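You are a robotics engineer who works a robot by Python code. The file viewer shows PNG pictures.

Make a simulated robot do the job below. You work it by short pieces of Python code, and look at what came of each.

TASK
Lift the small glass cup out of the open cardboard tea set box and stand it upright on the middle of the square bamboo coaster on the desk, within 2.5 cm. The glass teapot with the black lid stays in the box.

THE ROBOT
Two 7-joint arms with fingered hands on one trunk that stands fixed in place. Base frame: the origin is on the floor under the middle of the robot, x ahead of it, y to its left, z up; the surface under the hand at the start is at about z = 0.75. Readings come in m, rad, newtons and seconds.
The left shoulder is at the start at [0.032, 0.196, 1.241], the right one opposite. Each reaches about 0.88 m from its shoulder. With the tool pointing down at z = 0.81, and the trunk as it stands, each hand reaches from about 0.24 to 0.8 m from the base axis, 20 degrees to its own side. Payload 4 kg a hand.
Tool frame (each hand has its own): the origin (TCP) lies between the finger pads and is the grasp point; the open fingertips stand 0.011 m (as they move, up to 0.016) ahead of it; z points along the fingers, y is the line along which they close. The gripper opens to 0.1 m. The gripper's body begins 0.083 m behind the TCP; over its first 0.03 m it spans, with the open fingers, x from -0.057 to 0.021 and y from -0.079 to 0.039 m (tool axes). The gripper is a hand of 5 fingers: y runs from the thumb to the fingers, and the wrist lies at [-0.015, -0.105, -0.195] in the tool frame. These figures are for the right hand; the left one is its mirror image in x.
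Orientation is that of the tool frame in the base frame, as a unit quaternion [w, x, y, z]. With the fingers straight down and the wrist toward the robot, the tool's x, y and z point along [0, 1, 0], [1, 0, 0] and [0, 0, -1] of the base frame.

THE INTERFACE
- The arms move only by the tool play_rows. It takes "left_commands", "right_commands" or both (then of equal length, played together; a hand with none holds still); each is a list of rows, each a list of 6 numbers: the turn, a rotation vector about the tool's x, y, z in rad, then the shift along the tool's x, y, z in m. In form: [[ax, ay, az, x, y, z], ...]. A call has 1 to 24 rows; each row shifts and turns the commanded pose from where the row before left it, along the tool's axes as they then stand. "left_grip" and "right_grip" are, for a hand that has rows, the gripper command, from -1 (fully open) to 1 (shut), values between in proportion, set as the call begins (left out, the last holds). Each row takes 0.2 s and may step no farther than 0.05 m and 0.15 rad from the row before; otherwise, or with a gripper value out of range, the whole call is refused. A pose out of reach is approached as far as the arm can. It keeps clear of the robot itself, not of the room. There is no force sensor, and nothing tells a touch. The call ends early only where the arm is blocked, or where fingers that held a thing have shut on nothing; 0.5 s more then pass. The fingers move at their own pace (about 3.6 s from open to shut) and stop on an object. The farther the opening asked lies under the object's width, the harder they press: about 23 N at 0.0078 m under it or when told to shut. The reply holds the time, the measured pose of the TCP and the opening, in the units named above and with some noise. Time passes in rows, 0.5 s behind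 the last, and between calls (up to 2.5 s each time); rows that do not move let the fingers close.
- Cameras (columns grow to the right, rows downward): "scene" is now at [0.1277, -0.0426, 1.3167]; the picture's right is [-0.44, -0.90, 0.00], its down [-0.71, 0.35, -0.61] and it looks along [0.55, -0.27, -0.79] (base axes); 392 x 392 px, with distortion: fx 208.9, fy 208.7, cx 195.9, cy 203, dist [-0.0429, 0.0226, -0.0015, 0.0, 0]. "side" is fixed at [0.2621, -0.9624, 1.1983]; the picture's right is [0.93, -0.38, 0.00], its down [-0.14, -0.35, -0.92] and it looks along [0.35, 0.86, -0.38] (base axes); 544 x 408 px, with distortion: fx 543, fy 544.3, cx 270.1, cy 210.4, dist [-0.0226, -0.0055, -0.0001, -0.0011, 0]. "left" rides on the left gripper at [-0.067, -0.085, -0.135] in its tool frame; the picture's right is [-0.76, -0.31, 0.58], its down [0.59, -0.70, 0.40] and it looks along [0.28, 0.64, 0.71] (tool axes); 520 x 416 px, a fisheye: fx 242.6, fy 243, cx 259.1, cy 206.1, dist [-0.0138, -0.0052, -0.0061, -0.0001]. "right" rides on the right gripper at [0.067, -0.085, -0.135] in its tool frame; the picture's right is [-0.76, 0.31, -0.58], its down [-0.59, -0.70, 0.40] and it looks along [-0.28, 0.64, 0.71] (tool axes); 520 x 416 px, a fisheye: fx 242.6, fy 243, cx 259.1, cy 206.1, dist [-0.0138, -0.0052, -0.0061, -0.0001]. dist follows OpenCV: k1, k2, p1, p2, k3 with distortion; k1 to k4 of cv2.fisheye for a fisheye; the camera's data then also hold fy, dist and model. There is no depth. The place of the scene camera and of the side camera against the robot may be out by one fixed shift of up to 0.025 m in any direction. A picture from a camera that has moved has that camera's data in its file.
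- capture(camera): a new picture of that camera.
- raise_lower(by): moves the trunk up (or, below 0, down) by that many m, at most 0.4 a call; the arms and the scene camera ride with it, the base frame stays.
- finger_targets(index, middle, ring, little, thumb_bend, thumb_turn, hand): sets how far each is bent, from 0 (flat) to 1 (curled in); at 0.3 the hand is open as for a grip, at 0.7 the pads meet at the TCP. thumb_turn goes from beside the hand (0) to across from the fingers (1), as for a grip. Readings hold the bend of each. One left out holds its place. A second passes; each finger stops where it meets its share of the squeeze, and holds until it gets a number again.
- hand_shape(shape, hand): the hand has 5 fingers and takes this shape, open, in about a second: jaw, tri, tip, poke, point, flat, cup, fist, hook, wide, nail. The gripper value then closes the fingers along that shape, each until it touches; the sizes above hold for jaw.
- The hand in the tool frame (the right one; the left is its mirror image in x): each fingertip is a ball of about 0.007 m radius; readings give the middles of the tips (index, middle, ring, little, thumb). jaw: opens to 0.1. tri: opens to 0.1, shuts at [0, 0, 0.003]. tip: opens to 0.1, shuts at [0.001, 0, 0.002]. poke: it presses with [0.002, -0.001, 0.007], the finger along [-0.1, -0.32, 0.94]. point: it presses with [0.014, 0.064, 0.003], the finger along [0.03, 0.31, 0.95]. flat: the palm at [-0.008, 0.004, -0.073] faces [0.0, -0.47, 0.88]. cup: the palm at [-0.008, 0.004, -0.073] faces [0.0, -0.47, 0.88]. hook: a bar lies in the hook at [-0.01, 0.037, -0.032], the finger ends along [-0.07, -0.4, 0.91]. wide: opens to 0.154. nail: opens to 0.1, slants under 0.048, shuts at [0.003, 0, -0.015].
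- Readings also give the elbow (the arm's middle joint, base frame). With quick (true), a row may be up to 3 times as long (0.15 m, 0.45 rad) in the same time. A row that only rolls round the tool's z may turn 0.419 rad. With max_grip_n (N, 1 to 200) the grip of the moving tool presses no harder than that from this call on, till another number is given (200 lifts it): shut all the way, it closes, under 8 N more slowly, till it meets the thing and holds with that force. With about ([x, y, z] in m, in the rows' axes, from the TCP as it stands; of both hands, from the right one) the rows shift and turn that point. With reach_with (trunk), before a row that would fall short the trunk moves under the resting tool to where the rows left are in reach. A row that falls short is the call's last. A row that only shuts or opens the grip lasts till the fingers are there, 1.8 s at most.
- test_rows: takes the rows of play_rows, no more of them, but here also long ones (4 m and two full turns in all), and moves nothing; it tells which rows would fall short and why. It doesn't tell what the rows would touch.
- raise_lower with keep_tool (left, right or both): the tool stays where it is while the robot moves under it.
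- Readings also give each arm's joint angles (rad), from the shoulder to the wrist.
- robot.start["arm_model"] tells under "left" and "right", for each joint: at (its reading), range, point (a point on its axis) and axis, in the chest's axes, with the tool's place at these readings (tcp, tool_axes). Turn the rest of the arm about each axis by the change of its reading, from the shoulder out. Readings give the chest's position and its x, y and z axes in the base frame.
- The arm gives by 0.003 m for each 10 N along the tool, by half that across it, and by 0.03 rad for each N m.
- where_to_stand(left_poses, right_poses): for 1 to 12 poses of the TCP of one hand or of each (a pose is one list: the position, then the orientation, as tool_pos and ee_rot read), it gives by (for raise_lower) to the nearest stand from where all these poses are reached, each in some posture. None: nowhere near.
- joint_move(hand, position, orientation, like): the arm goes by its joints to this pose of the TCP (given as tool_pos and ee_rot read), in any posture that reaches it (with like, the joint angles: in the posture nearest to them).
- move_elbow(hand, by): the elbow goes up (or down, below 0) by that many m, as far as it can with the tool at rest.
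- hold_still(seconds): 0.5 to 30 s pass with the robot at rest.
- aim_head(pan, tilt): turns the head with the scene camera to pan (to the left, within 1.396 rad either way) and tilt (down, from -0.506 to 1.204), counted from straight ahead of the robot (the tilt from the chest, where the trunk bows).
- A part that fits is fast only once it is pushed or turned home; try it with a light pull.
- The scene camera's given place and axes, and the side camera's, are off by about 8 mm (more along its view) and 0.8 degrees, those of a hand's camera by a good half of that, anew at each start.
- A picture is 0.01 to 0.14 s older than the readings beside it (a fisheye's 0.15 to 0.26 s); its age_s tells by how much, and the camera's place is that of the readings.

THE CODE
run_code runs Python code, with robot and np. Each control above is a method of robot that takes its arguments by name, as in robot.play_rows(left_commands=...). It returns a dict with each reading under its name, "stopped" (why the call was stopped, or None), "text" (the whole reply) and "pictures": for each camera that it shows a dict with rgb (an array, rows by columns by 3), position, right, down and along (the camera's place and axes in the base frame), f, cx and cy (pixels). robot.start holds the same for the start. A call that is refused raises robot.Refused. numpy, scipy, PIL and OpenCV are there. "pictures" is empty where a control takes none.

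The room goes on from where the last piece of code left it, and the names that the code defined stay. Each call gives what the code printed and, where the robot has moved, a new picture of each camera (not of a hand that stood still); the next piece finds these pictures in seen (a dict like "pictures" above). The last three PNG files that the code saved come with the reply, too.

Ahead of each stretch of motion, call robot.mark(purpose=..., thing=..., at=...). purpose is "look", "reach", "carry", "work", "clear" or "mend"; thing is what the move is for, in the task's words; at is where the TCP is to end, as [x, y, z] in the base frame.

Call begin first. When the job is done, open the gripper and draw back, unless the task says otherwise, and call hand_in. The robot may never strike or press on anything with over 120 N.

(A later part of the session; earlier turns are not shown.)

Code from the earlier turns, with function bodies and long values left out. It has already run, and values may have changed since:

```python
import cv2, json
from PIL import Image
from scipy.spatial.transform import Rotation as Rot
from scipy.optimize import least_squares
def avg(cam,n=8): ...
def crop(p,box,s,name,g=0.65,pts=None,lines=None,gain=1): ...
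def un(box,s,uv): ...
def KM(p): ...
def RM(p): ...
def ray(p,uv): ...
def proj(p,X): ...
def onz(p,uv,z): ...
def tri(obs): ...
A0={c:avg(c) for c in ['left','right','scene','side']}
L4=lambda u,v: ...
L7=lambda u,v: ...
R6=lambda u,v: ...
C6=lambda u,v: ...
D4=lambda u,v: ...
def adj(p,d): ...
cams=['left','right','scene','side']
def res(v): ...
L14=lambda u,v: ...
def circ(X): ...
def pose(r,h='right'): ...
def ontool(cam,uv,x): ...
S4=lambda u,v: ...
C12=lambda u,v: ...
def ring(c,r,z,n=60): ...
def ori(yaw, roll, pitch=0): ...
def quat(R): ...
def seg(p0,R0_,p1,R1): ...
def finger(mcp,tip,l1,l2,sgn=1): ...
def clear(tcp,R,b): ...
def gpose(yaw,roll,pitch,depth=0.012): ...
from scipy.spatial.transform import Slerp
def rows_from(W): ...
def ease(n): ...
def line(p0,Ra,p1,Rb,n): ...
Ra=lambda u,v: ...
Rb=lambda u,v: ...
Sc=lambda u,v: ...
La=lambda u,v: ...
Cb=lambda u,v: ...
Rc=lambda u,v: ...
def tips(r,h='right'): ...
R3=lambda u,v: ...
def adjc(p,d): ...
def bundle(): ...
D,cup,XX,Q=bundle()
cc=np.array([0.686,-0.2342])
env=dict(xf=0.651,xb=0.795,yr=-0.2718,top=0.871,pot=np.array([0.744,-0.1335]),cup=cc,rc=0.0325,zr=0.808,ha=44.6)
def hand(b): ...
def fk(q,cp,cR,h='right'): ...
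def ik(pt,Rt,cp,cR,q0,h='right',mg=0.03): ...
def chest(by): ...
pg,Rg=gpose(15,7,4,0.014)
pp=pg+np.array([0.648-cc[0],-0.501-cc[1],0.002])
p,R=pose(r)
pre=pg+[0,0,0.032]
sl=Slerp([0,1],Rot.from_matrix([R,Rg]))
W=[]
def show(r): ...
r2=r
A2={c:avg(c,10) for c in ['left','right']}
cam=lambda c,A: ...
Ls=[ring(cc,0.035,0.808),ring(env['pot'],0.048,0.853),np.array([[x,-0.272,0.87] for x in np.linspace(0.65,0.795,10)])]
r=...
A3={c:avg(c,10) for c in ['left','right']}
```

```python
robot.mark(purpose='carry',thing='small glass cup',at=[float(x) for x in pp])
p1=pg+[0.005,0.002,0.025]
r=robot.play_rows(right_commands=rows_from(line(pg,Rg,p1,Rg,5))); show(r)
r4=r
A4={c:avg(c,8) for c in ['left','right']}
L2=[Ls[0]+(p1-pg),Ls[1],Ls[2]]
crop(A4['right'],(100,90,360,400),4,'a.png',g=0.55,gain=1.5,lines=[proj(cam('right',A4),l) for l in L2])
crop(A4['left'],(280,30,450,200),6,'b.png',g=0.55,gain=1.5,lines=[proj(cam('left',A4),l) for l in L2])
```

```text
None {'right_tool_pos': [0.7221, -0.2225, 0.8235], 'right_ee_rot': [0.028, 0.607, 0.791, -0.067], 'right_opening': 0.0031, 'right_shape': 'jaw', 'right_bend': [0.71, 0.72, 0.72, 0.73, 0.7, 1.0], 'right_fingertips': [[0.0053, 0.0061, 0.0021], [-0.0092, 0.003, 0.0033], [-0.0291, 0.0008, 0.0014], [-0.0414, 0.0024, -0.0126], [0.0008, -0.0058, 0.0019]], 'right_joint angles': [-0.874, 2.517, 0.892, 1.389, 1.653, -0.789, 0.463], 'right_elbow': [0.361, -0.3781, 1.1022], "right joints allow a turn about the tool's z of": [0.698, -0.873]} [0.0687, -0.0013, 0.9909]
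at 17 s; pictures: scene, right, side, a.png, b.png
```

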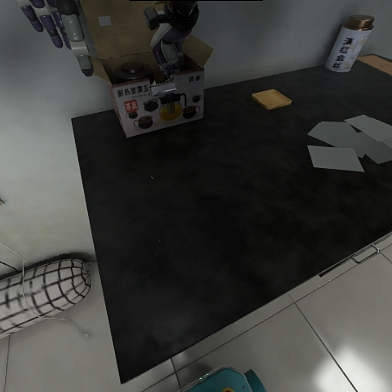

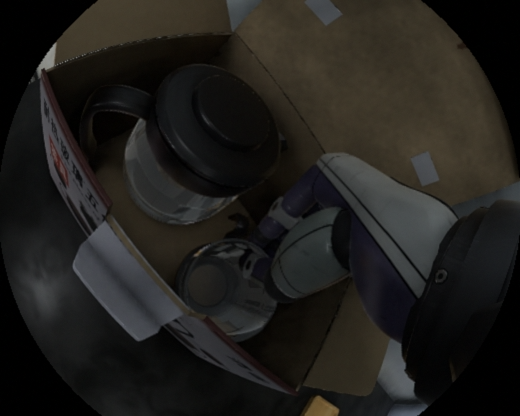

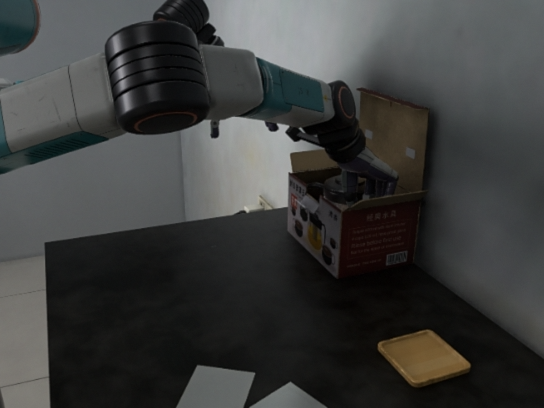

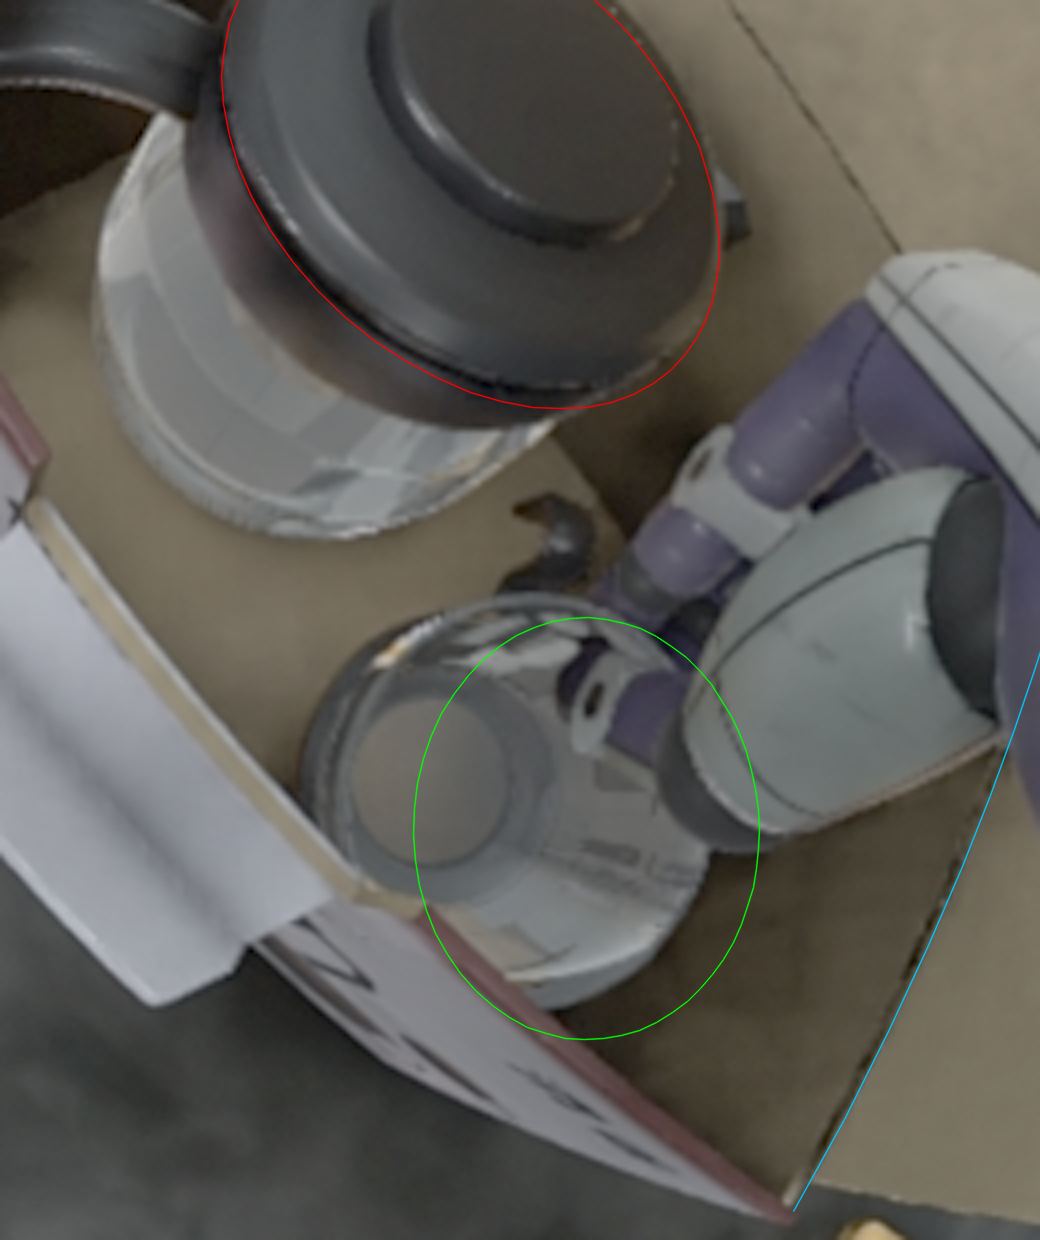

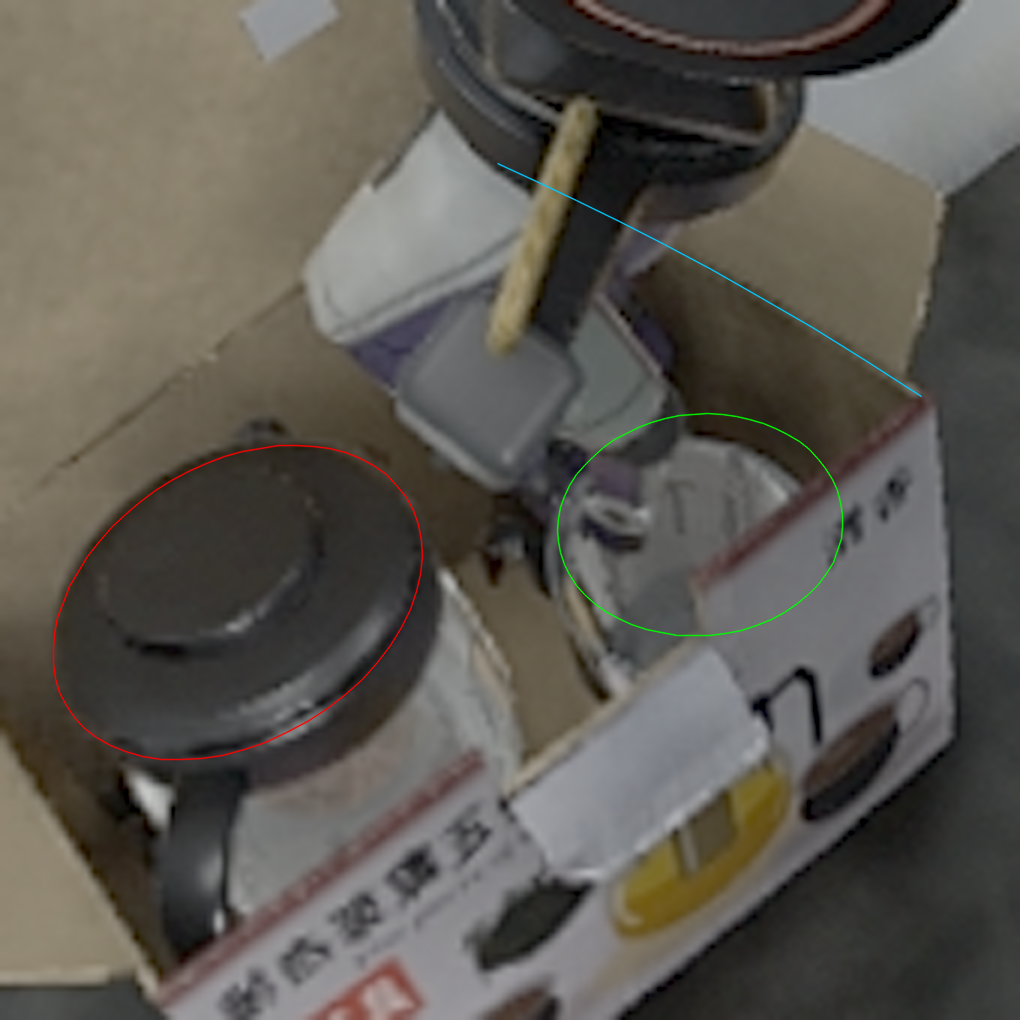

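```python
Rd=lambda u,v:un((100,90),4,(u,v)); Ld=lambda u,v:un((280,30),6,(u,v))
# small turn of the right camera so that it matches rim and fingertips at the pre-grasp view
Re=lambda u,v:un((60,90),4,(u,v))
def cres(c,uv,C,n,rad):
    d=ray(c,uv); X=c['position']+d*((C-c['position'])@n)/(d@n); return np.linalg.norm(X-C)-rad
T2=tips(r2)
def f(e):
    c=adjc(A2['right'],D[1]+e); o=[]
    for x,uv in [(T2[0],Re(781,554)),(T2[1],Re(846,596)),(T2[4],Re(722,764)),(XX['handle'],Re(611,585)),(XX['notchR'],Re(552,866))]: o+=list(proj(c,x)[0]-uv)
    o+=[cres(c,Re(*q),np.r_[cc,0.808],np.array([0,0,1.]),0.0353)/0.0008 for q in [(472,785),(510,700),(570,648),(640,636),(720,665),(770,730),(785,900),(720,980)]]
    return np.r_[o,e/np.r_[[0.0015]*3,[0.006]*3]]
eR=least_squares(f,np.zeros(6)).x; print(eR)
def cam(c,A): return adjc(A[c],D[cams.index(c)]+(eR if c=='right' else 0))
hv=XX['handle']-np.r_[cc,0.808]
def fitcup(rimo,boto,ho,C0):
    def f(v):
        Rr=Rot.from_rotvec(v[3:]).as_matrix(); n=Rr[:,2]; C=v[:3]
        o=[cres(c,uv,C,n,0.0353)/0.0007 for c,uv in rimo]+[cres(c,uv,C-0.05*n,n,0.0178)/0.0007 for c,uv in boto]
        for c,uv in ho: o+=list(proj(c,C+Rr@hv)[0]-uv)
        return np.array(o)
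    s=least_squares(f,np.r_[C0,0,0,0]); print('rms',np.std(s.fun)); return s.x[:3],Rot.from_rotvec(s.x[3:])
cr,cl=cam('right',A4),cam('left',A4)
C4,Rc4=fitcup([(cr,Rd(*q)) for q in [(328,790),(345,715),(395,648),(460,603),(530,590),(600,607),(655,650),(708,860),(680,930),(620,988),(565,1010)]]+[(cl,Ld(*q)) for q in [(700,435),(760,455),(797,490),(547,545)]],
 [(cr,Rd(*q)) for q in [(353,780),(375,720),(430,696),(485,718),(509,775),(488,838),(430,866),(375,840)]],[(cr,Rd(570,537)),(cl,Ld(508,538))],np.r_[cc,0.83])
print(C4,Rc4.as_rotvec(degrees=True),Rc4.as_matrix()[:,2])
print('tips in cup frame',Rc4.inv().apply(tips(r4)-C4))
```

```text
[ 0.0018  0.0013  0.0012 -0.0037  0.0032  0.0003]
rms 0.8678511589944511
[ 0.6883 -0.226   0.8268] [ -0.5056 -10.1406 -12.7345] [-0.1736  0.0282  0.9844]
tips in cup frame [[ 0.0334  0.018  -0.0127]
 [ 0.0375  0.0037 -0.0124]
 [ 0.0456 -0.0144 -0.009 ]
 [ 0.0554 -0.0223  0.0048]
 [ 0.0254  0.0086 -0.0095]]
at 17 s; pictures: none, as the robot has not moved
```

```python
def ortho(c,z,ctr,half=0.07,n=350):
    g=np.linspace(half,-half,n); X,Y=np.meshgrid(ctr[0]+g,ctr[1]+g,indexing='ij')
    uv=proj(c,np.c_[X.ravel(),Y.ravel(),np.full(n*n,z)]).astype(np.float32).reshape(n,n,2)
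    return cv2.remap(c['rgb'].astype(np.float32),uv[...,0],uv[...,1],cv2.INTER_CUBIC),X,Y
ims=[]
for n in ['side0','scene0','scene1','left0','right1','right0']:
    im,X,Y=ortho(Q[n],0.76,(0.648,-0.501))
    m=(im[...,0]-im[...,2]>22)
    if m.any(): print(n,np.round(np.percentile(X[m],[0.5,99.5]),4),np.round(np.percentile(Y[m],[0.5,99.5]),4))
    im=np.ascontiguousarray((255*(np.clip(im,0,255)/255)**0.7).astype(np.uint8)); cv2.drawMarker(im,(175,175),(255,0,0)); cv2.rectangle(im,(175-112,175-112),(175+112,175+112),(0,255,0)); ims.append(im)
Image.fromarray(np.vstack([np.hstack(ims[:3]),np.hstack(ims[3:])])).save('a.png')
crop(A0['side'],(370,320,480,395),9,'b.png')
from scipy.interpolate import PchipInterpolator
p4,R4=pose(r4); n4=Rc4.as_matrix()[:,2]
ax=np.cross(n4,[0,0,1]); Rlev=Rot.from_rotvec(ax/np.linalg.norm(ax)*np.arccos(n4[2])).as_matrix()@Rg
cup_t=R4.T@(C4-p4); co=np.array([0.648,-0.501])
pplace=np.r_[co,0.756+0.055]-Rlev@cup_t; print(pplace)
def spline(P,Ra_,Rb_,n,r0=0,r1=1):
    P=np.array(P); s=np.r_[0,np.cumsum(np.linalg.norm(np.diff(P,axis=0),axis=1))]; f=PchipInterpolator(s/s[-1],P); sl=Slerp([0,1],Rot.from_matrix([Ra_,Rb_]))
    return [(f(u),sl(float(np.clip((u-r0)/(r1-r0),0,1))).as_matrix()) for u in ease(n)]
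Wc=spline([p1,(0.724,-0.2215,0.87),(0.72,-0.224,0.935),(0.708,-0.262,0.974),(0.695,-0.35,0.972),(0.686,-0.45,0.925),pplace+[0,0.003,0.06],pplace+[0,0,0.022]],Rg,Rlev,24,0.0,0.3)
print(max(np.linalg.norm(x[3:]) for x in rows_from(Wc)))
for w in Wc[2:16]:
    X,rr,nn=hand([0.72]*5); X=w[0]+X@w[1].T
    print(w[0],'maxx',round((X[:,0]+rr).max(),3),{k:v for k,v in clear(*w,[0.72]*5).items() if k in('right','front','pot')})
print(robot.test_rows(right_commands=rows_from(Wc))['text'])
```

```text
side0 [0.5977 0.6923] [-0.5517 -0.4575]
scene0 [0.6005 0.6983] [-0.5449 -0.4515]
scene1 [0.5997 0.6983] [-0.5465 -0.4503]
left0 [0.6053 0.6947] [-0.5445 -0.4519]
right1 [0.6081 0.6951] [-0.5445 -0.4499]
right0 [0.5993 0.6967] [-0.5409 -0.4535]
[ 0.6808 -0.4974  0.8021]
0.031932035587597475
[ 0.7227 -0.2215  0.8313] maxx 0.77 {'right': (5.4, 'little2'), 'front': (29.6, 'th0'), 'pot': (16.3, 'index1')}
[ 0.7234 -0.2215  0.8425] maxx 0.772 {'right': (5.3, 'little2'), 'front': (35.4, 'th1'), 'pot': (20.9, 'index2')}
[ 0.7239 -0.2215  0.8576] maxx 0.774 {'right': (5.5, 'little2'), 'front': (41.0, 'th1'), 'pot': (26.4, 'index2')}
[ 0.724  -0.2215  0.8761] maxx 0.776 {'right': (15.8, 'little2'), 'front': (47.6, 'th1'), 'pot': (34.1, 'index2')}
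[ 0.7231 -0.222   0.8985] maxx 0.777 {'right': (30.7, 'little2'), 'front': (60.3, 'th2'), 'pot': (49.5, 'index2')}
[ 0.7213 -0.2231  0.9227] maxx 0.777 {'right': (46.3, 'little2'), 'front': (73.5, 'th2'), 'pot': (70.4, 'index2')}
[ 0.7182 -0.2275  0.9458] maxx 0.776 {'right': (58.7, 'little2'), 'front': (87.5, 'th2'), 'pot': (93.3, 'index2')}
[ 0.7115 -0.2482  0.9689] maxx 0.771 {'right': (60.0, 'little2'), 'front': (102.8, 'th2'), 'pot': (123.8, 'index2')}
[ 0.7058 -0.2731  0.974 ] maxx 0.765 {'right': (46.1, 'little2'), 'front': (104.6, 'th2'), 'pot': (142.0, 'index2')}
[ 0.701  -0.3025  0.9735] maxx 0.761 {'right': (25.2, 'little2'), 'front': (102.2, 'th2'), 'pot': (161.2, 'index2')}
[ 0.6968 -0.3342  0.9726] maxx 0.757 {'right': (2.4, 'little2'), 'front': (99.8, 'th2'), 'pot': (184.5, 'index2')}
[ 0.6936 -0.3636  0.9703] maxx 0.753 {'right': (-19.8, 'little2'), 'front': (96.5, 'th2'), 'pot': (207.2, 'index2')}
[ 0.691  -0.3925  0.961 ] maxx 0.751 {'right': (-46.6, 'little2'), 'front': (86.8, 'th2'), 'pot': (227.7, 'index2')}
[ 0.6887 -0.4196  0.9467] maxx 0.748 {'right': (-75.5, 'little2'), 'front': (72.8, 'th2'), 'pot': (246.0, 'index2')}
every row is in reach
right fingertips at the last pose, as now bent (base frame): [[0.685, -0.492, 0.821], [0.687, -0.507, 0.822], [0.69, -0.525, 0.825], [0.698, -0.536, 0.839], [0.675, -0.499, 0.824]]
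at 17 s; pictures: scene, side, a.png, b.png
```

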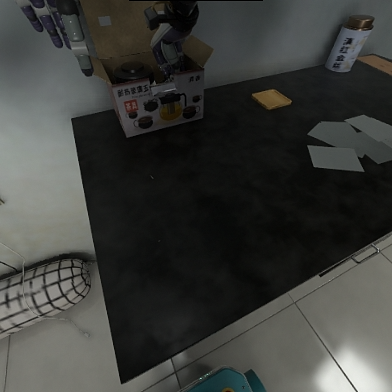

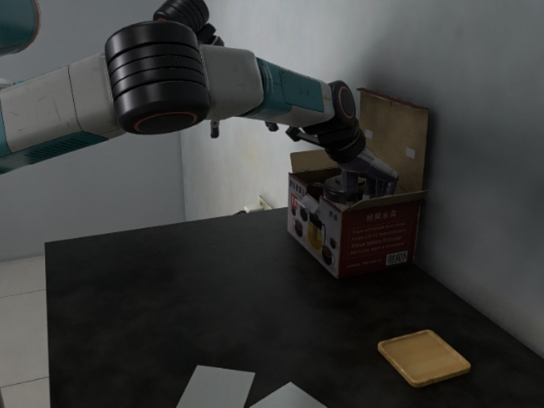

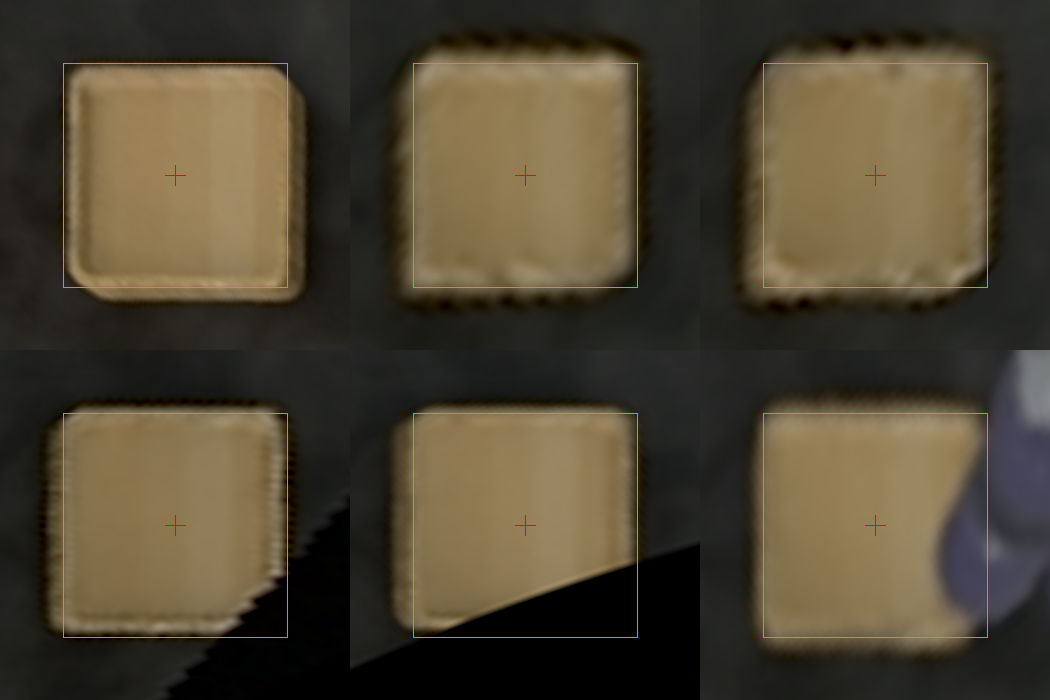

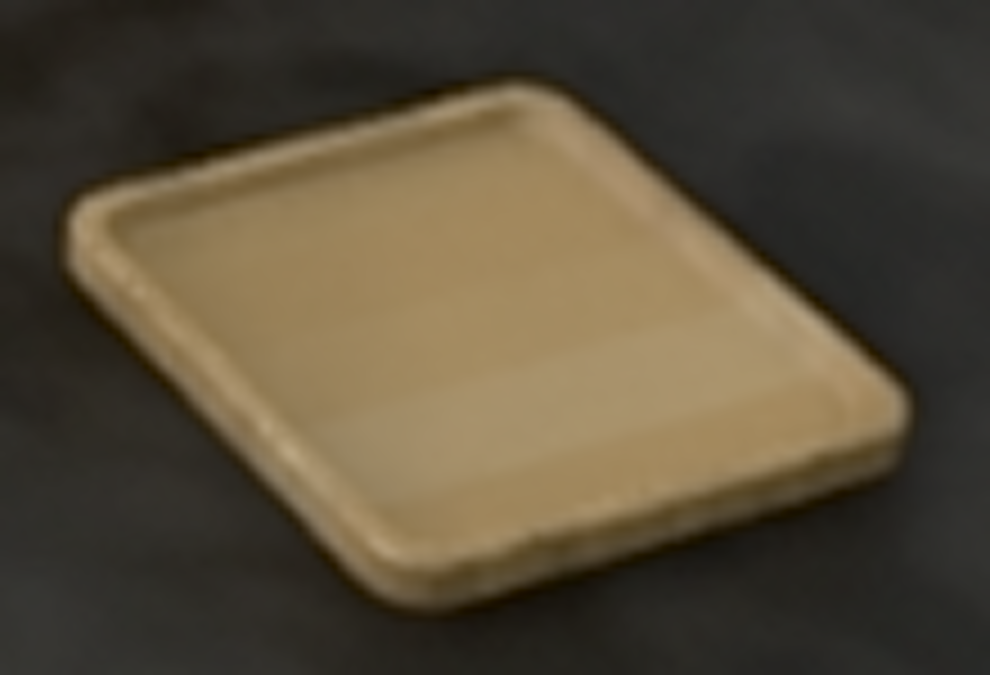

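```python
co=np.array([0.6495,-0.4998]); pplace=np.r_[co,0.755+0.055]-Rlev@cup_t; pab=pplace+[0,0,0.022]
Wc=spline([p1,(0.724,-0.2215,0.865),(0.721,-0.224,0.935),(0.708,-0.262,0.976),(0.695,-0.35,0.974),(0.687,-0.45,0.925),pplace+[0,0.003,0.06],pab],Rg,Rlev,24,0.35,0.85)
rows=rows_from(Wc); t=robot.test_rows(right_commands=rows)['text']; print(t)
if t.startswith('every'):
    robot.mark(purpose='carry',thing='small glass cup',at=[float(x) for x in pplace])
    r=robot.play_rows(right_commands=rows); show(r); r5=r
    A5={c:avg(c,8) for c in ['side','right','scene']}
    p5,R5=pose(r); C5=p5+R5@cup_t
    L2=[ring(C5,0.0353,C5[2]),ring(C5,0.0178,C5[2]-0.05),ring(co,0.02,0.755)]
    crop(A5['right'],(130,170,350,400),5,'a.png',g=0.6,gain=1.3,lines=[proj(cam('right',A5),l) for l in L2])
    crop(A5['side'],(360,240,500,400),7,'b.png',g=0.6,gain=1.3,lines=[proj(cam('side',A5),l) for l in L2])
    crop(A5['scene'],(235,45,315,125),10,'c.png',g=0.6,gain=1.3,lines=[proj(cam('scene',A5),l) for l in L2])
```

```text
every row is in reach
right fingertips at the last pose, as now bent (base frame): [[0.687, -0.49, 0.821], [0.688, -0.506, 0.821], [0.692, -0.523, 0.824], [0.699, -0.535, 0.838], [0.677, -0.497, 0.824]]
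None {'right_tool_pos': [0.6834, -0.4963, 0.8235], 'right_ee_rot': [-0.049, 0.6, 0.791, -0.109], 'right_opening': 0.0001, 'right_shape': 'jaw', 'right_bend': [0.71, 0.73, 0.72, 0.73, 0.7, 1.0], 'right_fingertips': [[0.0019, 0.0053, 0.0005], [-0.0123, 0.0003, 0.0023], [-0.027, 0.0008, 0.001], [-0.0414, 0.0024, -0.0126], [0.0009, -0.0068, 0.0019]], 'right_joint angles': [-1.014, 2.26, 1.03, 0.815, 2.046, -1.114, -0.459], 'right_elbow': [0.3191, -0.4467, 1.0482], "right joints allow a turn about the tool's z of": [1.745, -0.175]} [0.0693, 0.0007, 0.9913]
at 22 s; pictures: scene, right, side, a.png, b.png, c.png
```

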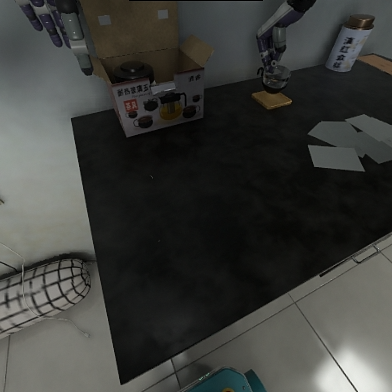

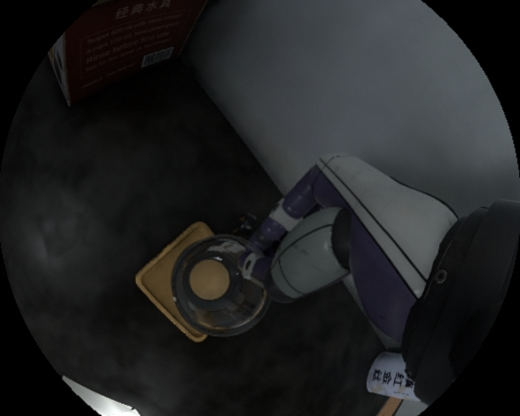

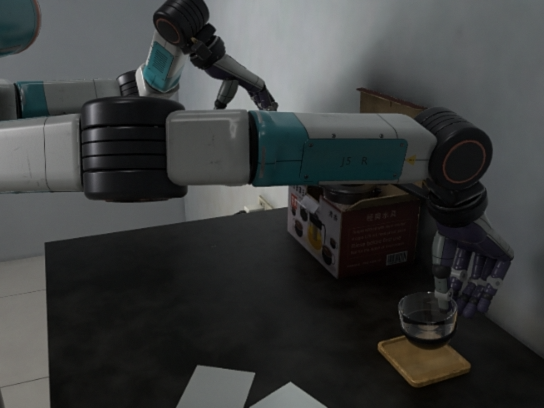

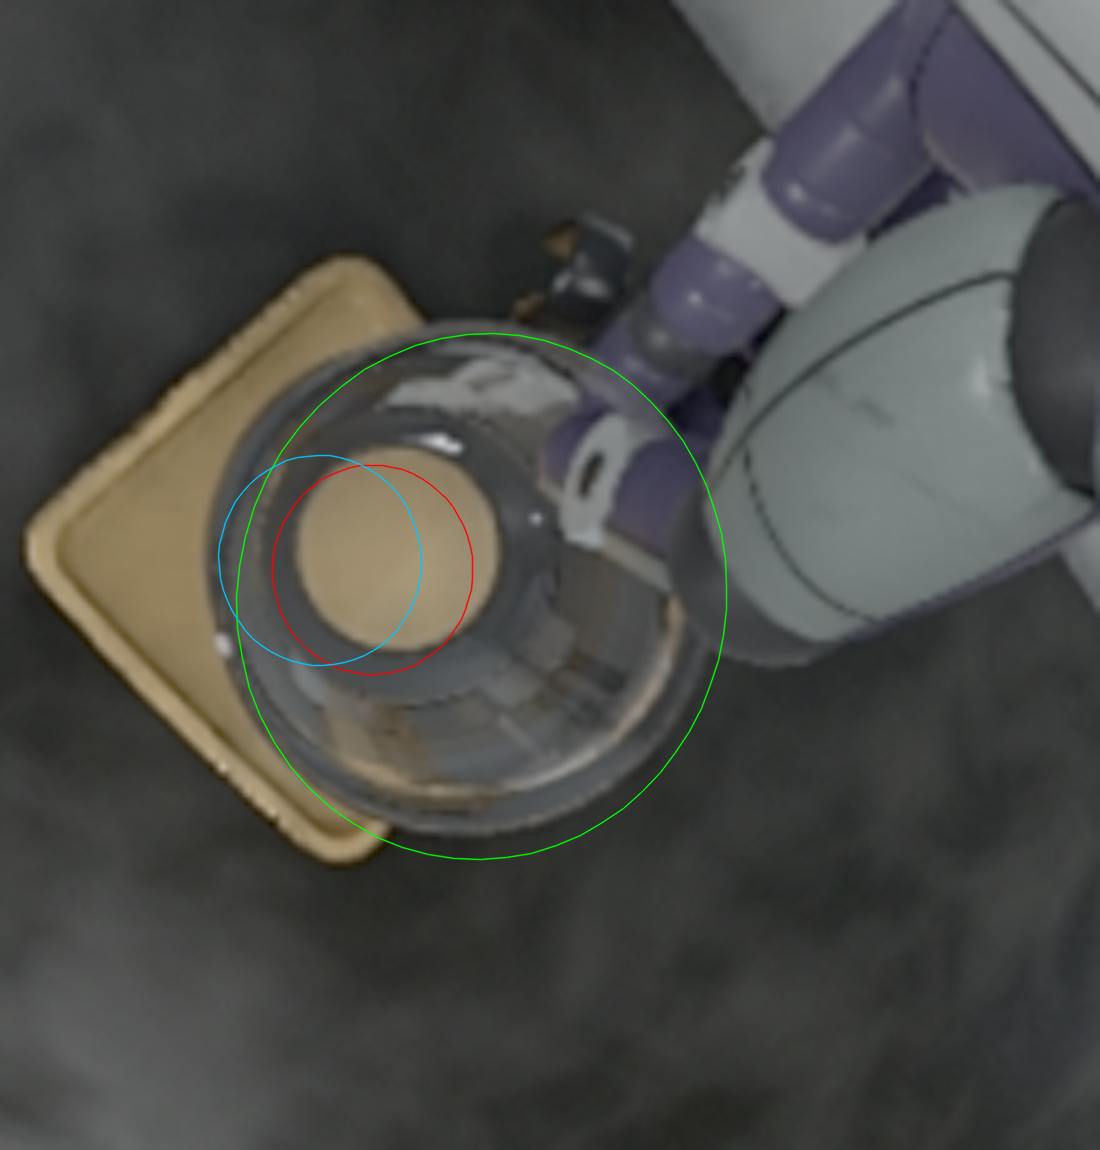

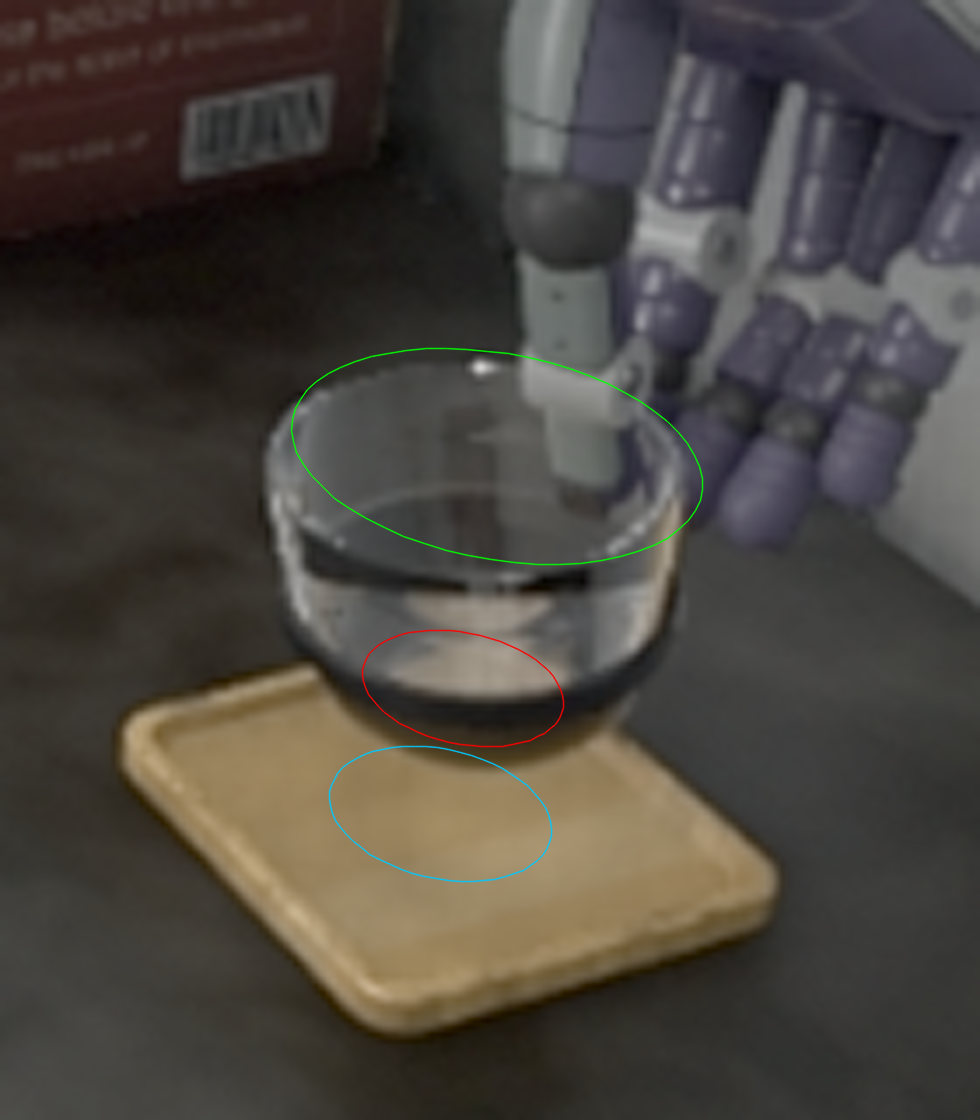

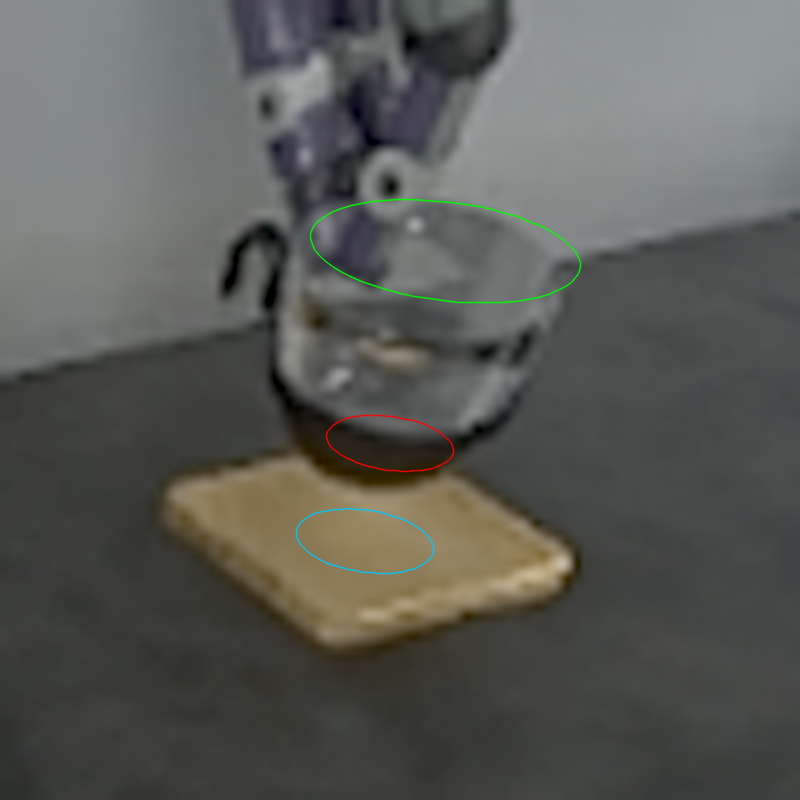

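```python
Rf=lambda u,v:un((130,170),5,(u,v)); Sf=lambda u,v:un((360,240),7,(u,v)); Cf=lambda u,v:un((235,45),10,(u,v))
cr,cs,ce=cam('right',A5),Q['side0'],cam('scene',A5)
C5,Rc5=fitcup([(cr,Rf(*q)) for q in [(207,570),(228,460),(290,378),(380,332),(470,318),(550,335),(640,400),(700,650),(650,745),(570,810),(460,836),(340,805),(250,715)]]+[(cs,Sf(*q)) for q in [(265,470),(310,397),(400,362),(482,355),(686,470),(640,550),(500,592),(340,555)]],
 [(cr,Rf(*q)) for q in [(297,550),(325,478),(398,447),(470,475),(500,548),(472,620),(400,651),(328,622)]],[(cr,Rf(595,268))],C5)
print(C5,Rc5.as_rotvec(degrees=True),Rc5.as_matrix()[:,2])
print('tips in cup frame',Rc5.inv().apply(tips(r5)-C5))
n5=Rc5.as_matrix()[:,2]; B5=C5-0.055*n5; print('bottom centre',B5)
ax=np.cross(n5,[0,0,1]); ang=np.arccos(n5[2]); ax/=np.linalg.norm(ax)
for fr in (1,0.7,0.4,0):
    dR=Rot.from_rotvec(ax*ang*fr).as_matrix(); Rp=dR@Rlev; pq=np.r_[co,0.7545]-dR@(B5-pab)
    print(fr,pq,robot.test_rows(right_commands=rows_from([(pab,Rlev),(pq,Rp),(pq+[0,0,0.04],Rp),(pq+[-0.06,0.01,0.13],Rg)]))['text'].split('\n')[0])
tr=lambda rad,d:C5+Rc5.apply(ring((0,0),rad,-d))
L2=[tr(0.0353,0),tr(0.02,0.055),tr(0.033,0.03)]
crop(A5['side'],(360,240,500,400),7,'b.png',g=0.6,gain=1.3,lines=[proj(cs,l) for l in L2])
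im,X,Y=ortho(cr,0.759,co,n=700); im=np.ascontiguousarray((255*(np.clip(im*1.3,0,255)/255)**0.7).astype(np.uint8)); cv2.rectangle(im,(350-222,350-222),(350+222,350+222),(0,255,0)); Image.fromarray(im).save('a.png')
```

```text
rms 1.4887030950597189
[ 0.6494 -0.4974  0.8283] [ -1.1907  -9.7982 -22.5604] [-0.1618  0.0533  0.9854]
tips in cup frame [[ 0.0321  0.0185 -0.0125]
 [ 0.0368  0.0041 -0.013 ]
 [ 0.0467 -0.0068 -0.0126]
 [ 0.0611 -0.0144 -0.0011]
 [ 0.0236  0.0103 -0.0094]]
bottom centre [ 0.6583 -0.5004  0.7741]
1 [ 0.6811 -0.4982  0.7991] right hand would fall short: row 1, 2 (row 1: joint 1 at its end (1 is at the shoulder); short by 0.003 m and 0.017 rad; another posture of the arm reaches the last pose; with reach_with the robot looks for a place from which the rows are in reach)
0.7 [ 0.6789 -0.4974  0.8005] every row is in reach
0.4 [ 0.6766 -0.4967  0.8019] every row is in reach
0 [ 0.6734 -0.4956  0.8034] every row is in reach
at 22 s; pictures: scene, side, b.png, a.png
```

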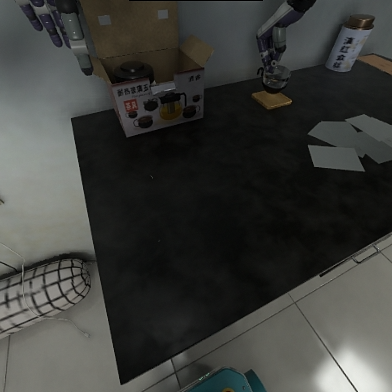

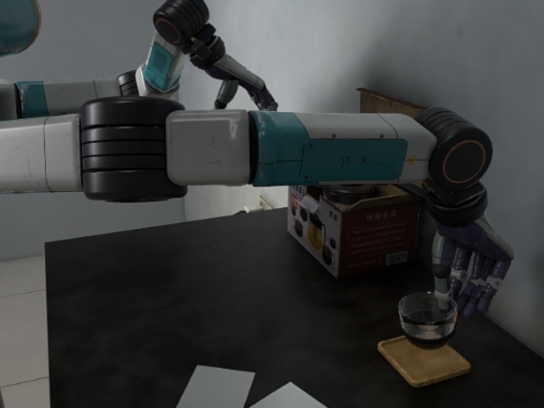

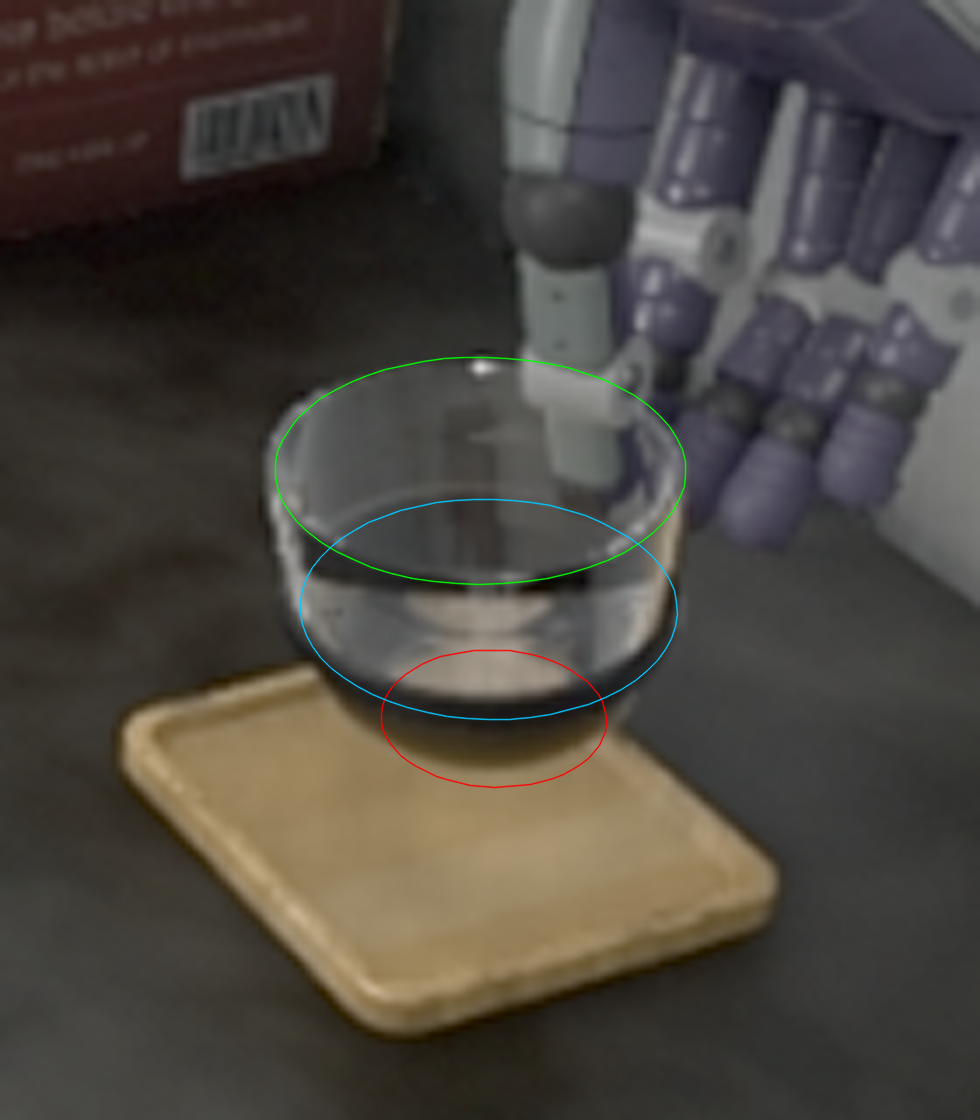

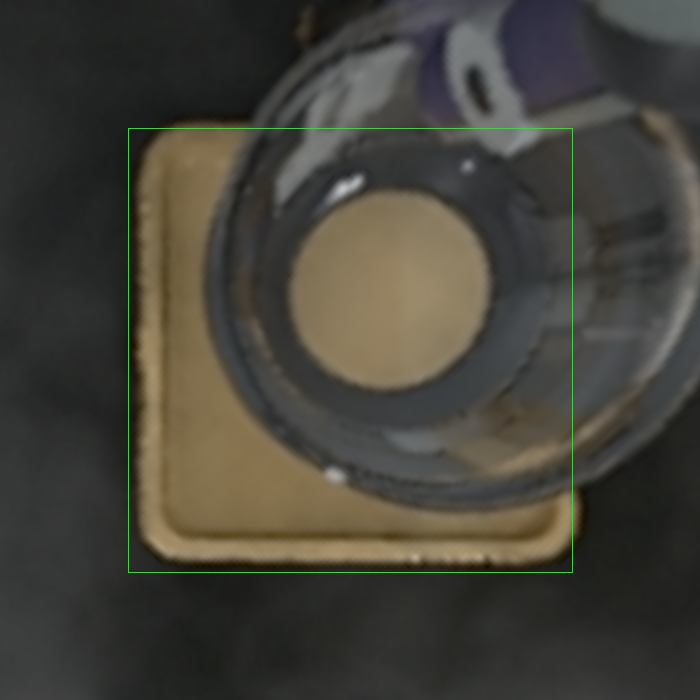

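```python
Rp=Rot.from_rotvec(ax*ang*0.6).as_matrix()@Rlev; pq=np.array([0.6795,-0.498,0.7995])
rows=rows_from(line(pab,Rlev,pq,Rp,6)); t=robot.test_rows(right_commands=rows)['text']; print(t)
if t.startswith('every'):
    robot.mark(purpose='carry',thing='small glass cup',at=[float(x) for x in pq])
    r=robot.play_rows(right_commands=rows); show(r); r6=r
    A6={c:avg(c,8) for c in ['side','right','scene']}
    co=np.array([0.650,-0.5005]); L2=[ring(co,0.0353,0.810),ring(co,0.0178,0.76)]
    crop(A6['right'],(130,170,350,400),5,'a.png',g=0.6,gain=1.3,lines=[proj(cam('right',A6),l) for l in L2])
    crop(A6['side'],(360,240,500,400),7,'b.png',g=0.6,gain=1.3,lines=[proj(cam('side',A6),l) for l in L2])
    crop(A6['scene'],(235,45,315,125),10,'c.png',g=0.6,gain=1.3,lines=[proj(cam('scene',A6),l) for l in L2])
```

```text
every row is in reach
right fingertips at the last pose, as now bent (base frame): [[0.684, -0.495, 0.798], [0.683, -0.51, 0.799], [0.689, -0.524, 0.799], [0.698, -0.537, 0.812], [0.673, -0.499, 0.801]]
None {'right_tool_pos': [0.6801, -0.4987, 0.8016], 'right_ee_rot': [-0.097, 0.593, 0.79, -0.125], 'right_opening': 0.0001, 'right_shape': 'jaw', 'right_bend': [0.71, 0.72, 0.72, 0.73, 0.7, 1.0], 'right_fingertips': [[0.0019, 0.0053, 0.0005], [-0.0107, 0.0032, 0.002], [-0.027, 0.0008, 0.001], [-0.0414, 0.0024, -0.0126], [-0.0014, -0.0075, 0.0022]], 'right_joint angles': [-1.126, 2.361, 1.061, 0.581, 2.133, -1.232, -0.569], 'right_elbow': [0.3494, -0.4197, 1.0285], "right joints allow a turn about the tool's z of": [1.571, 0.0]} [0.0692, 0.0006, 0.9914]
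at 24 s; pictures: scene, right, side, a.png, b.png, c.png
```

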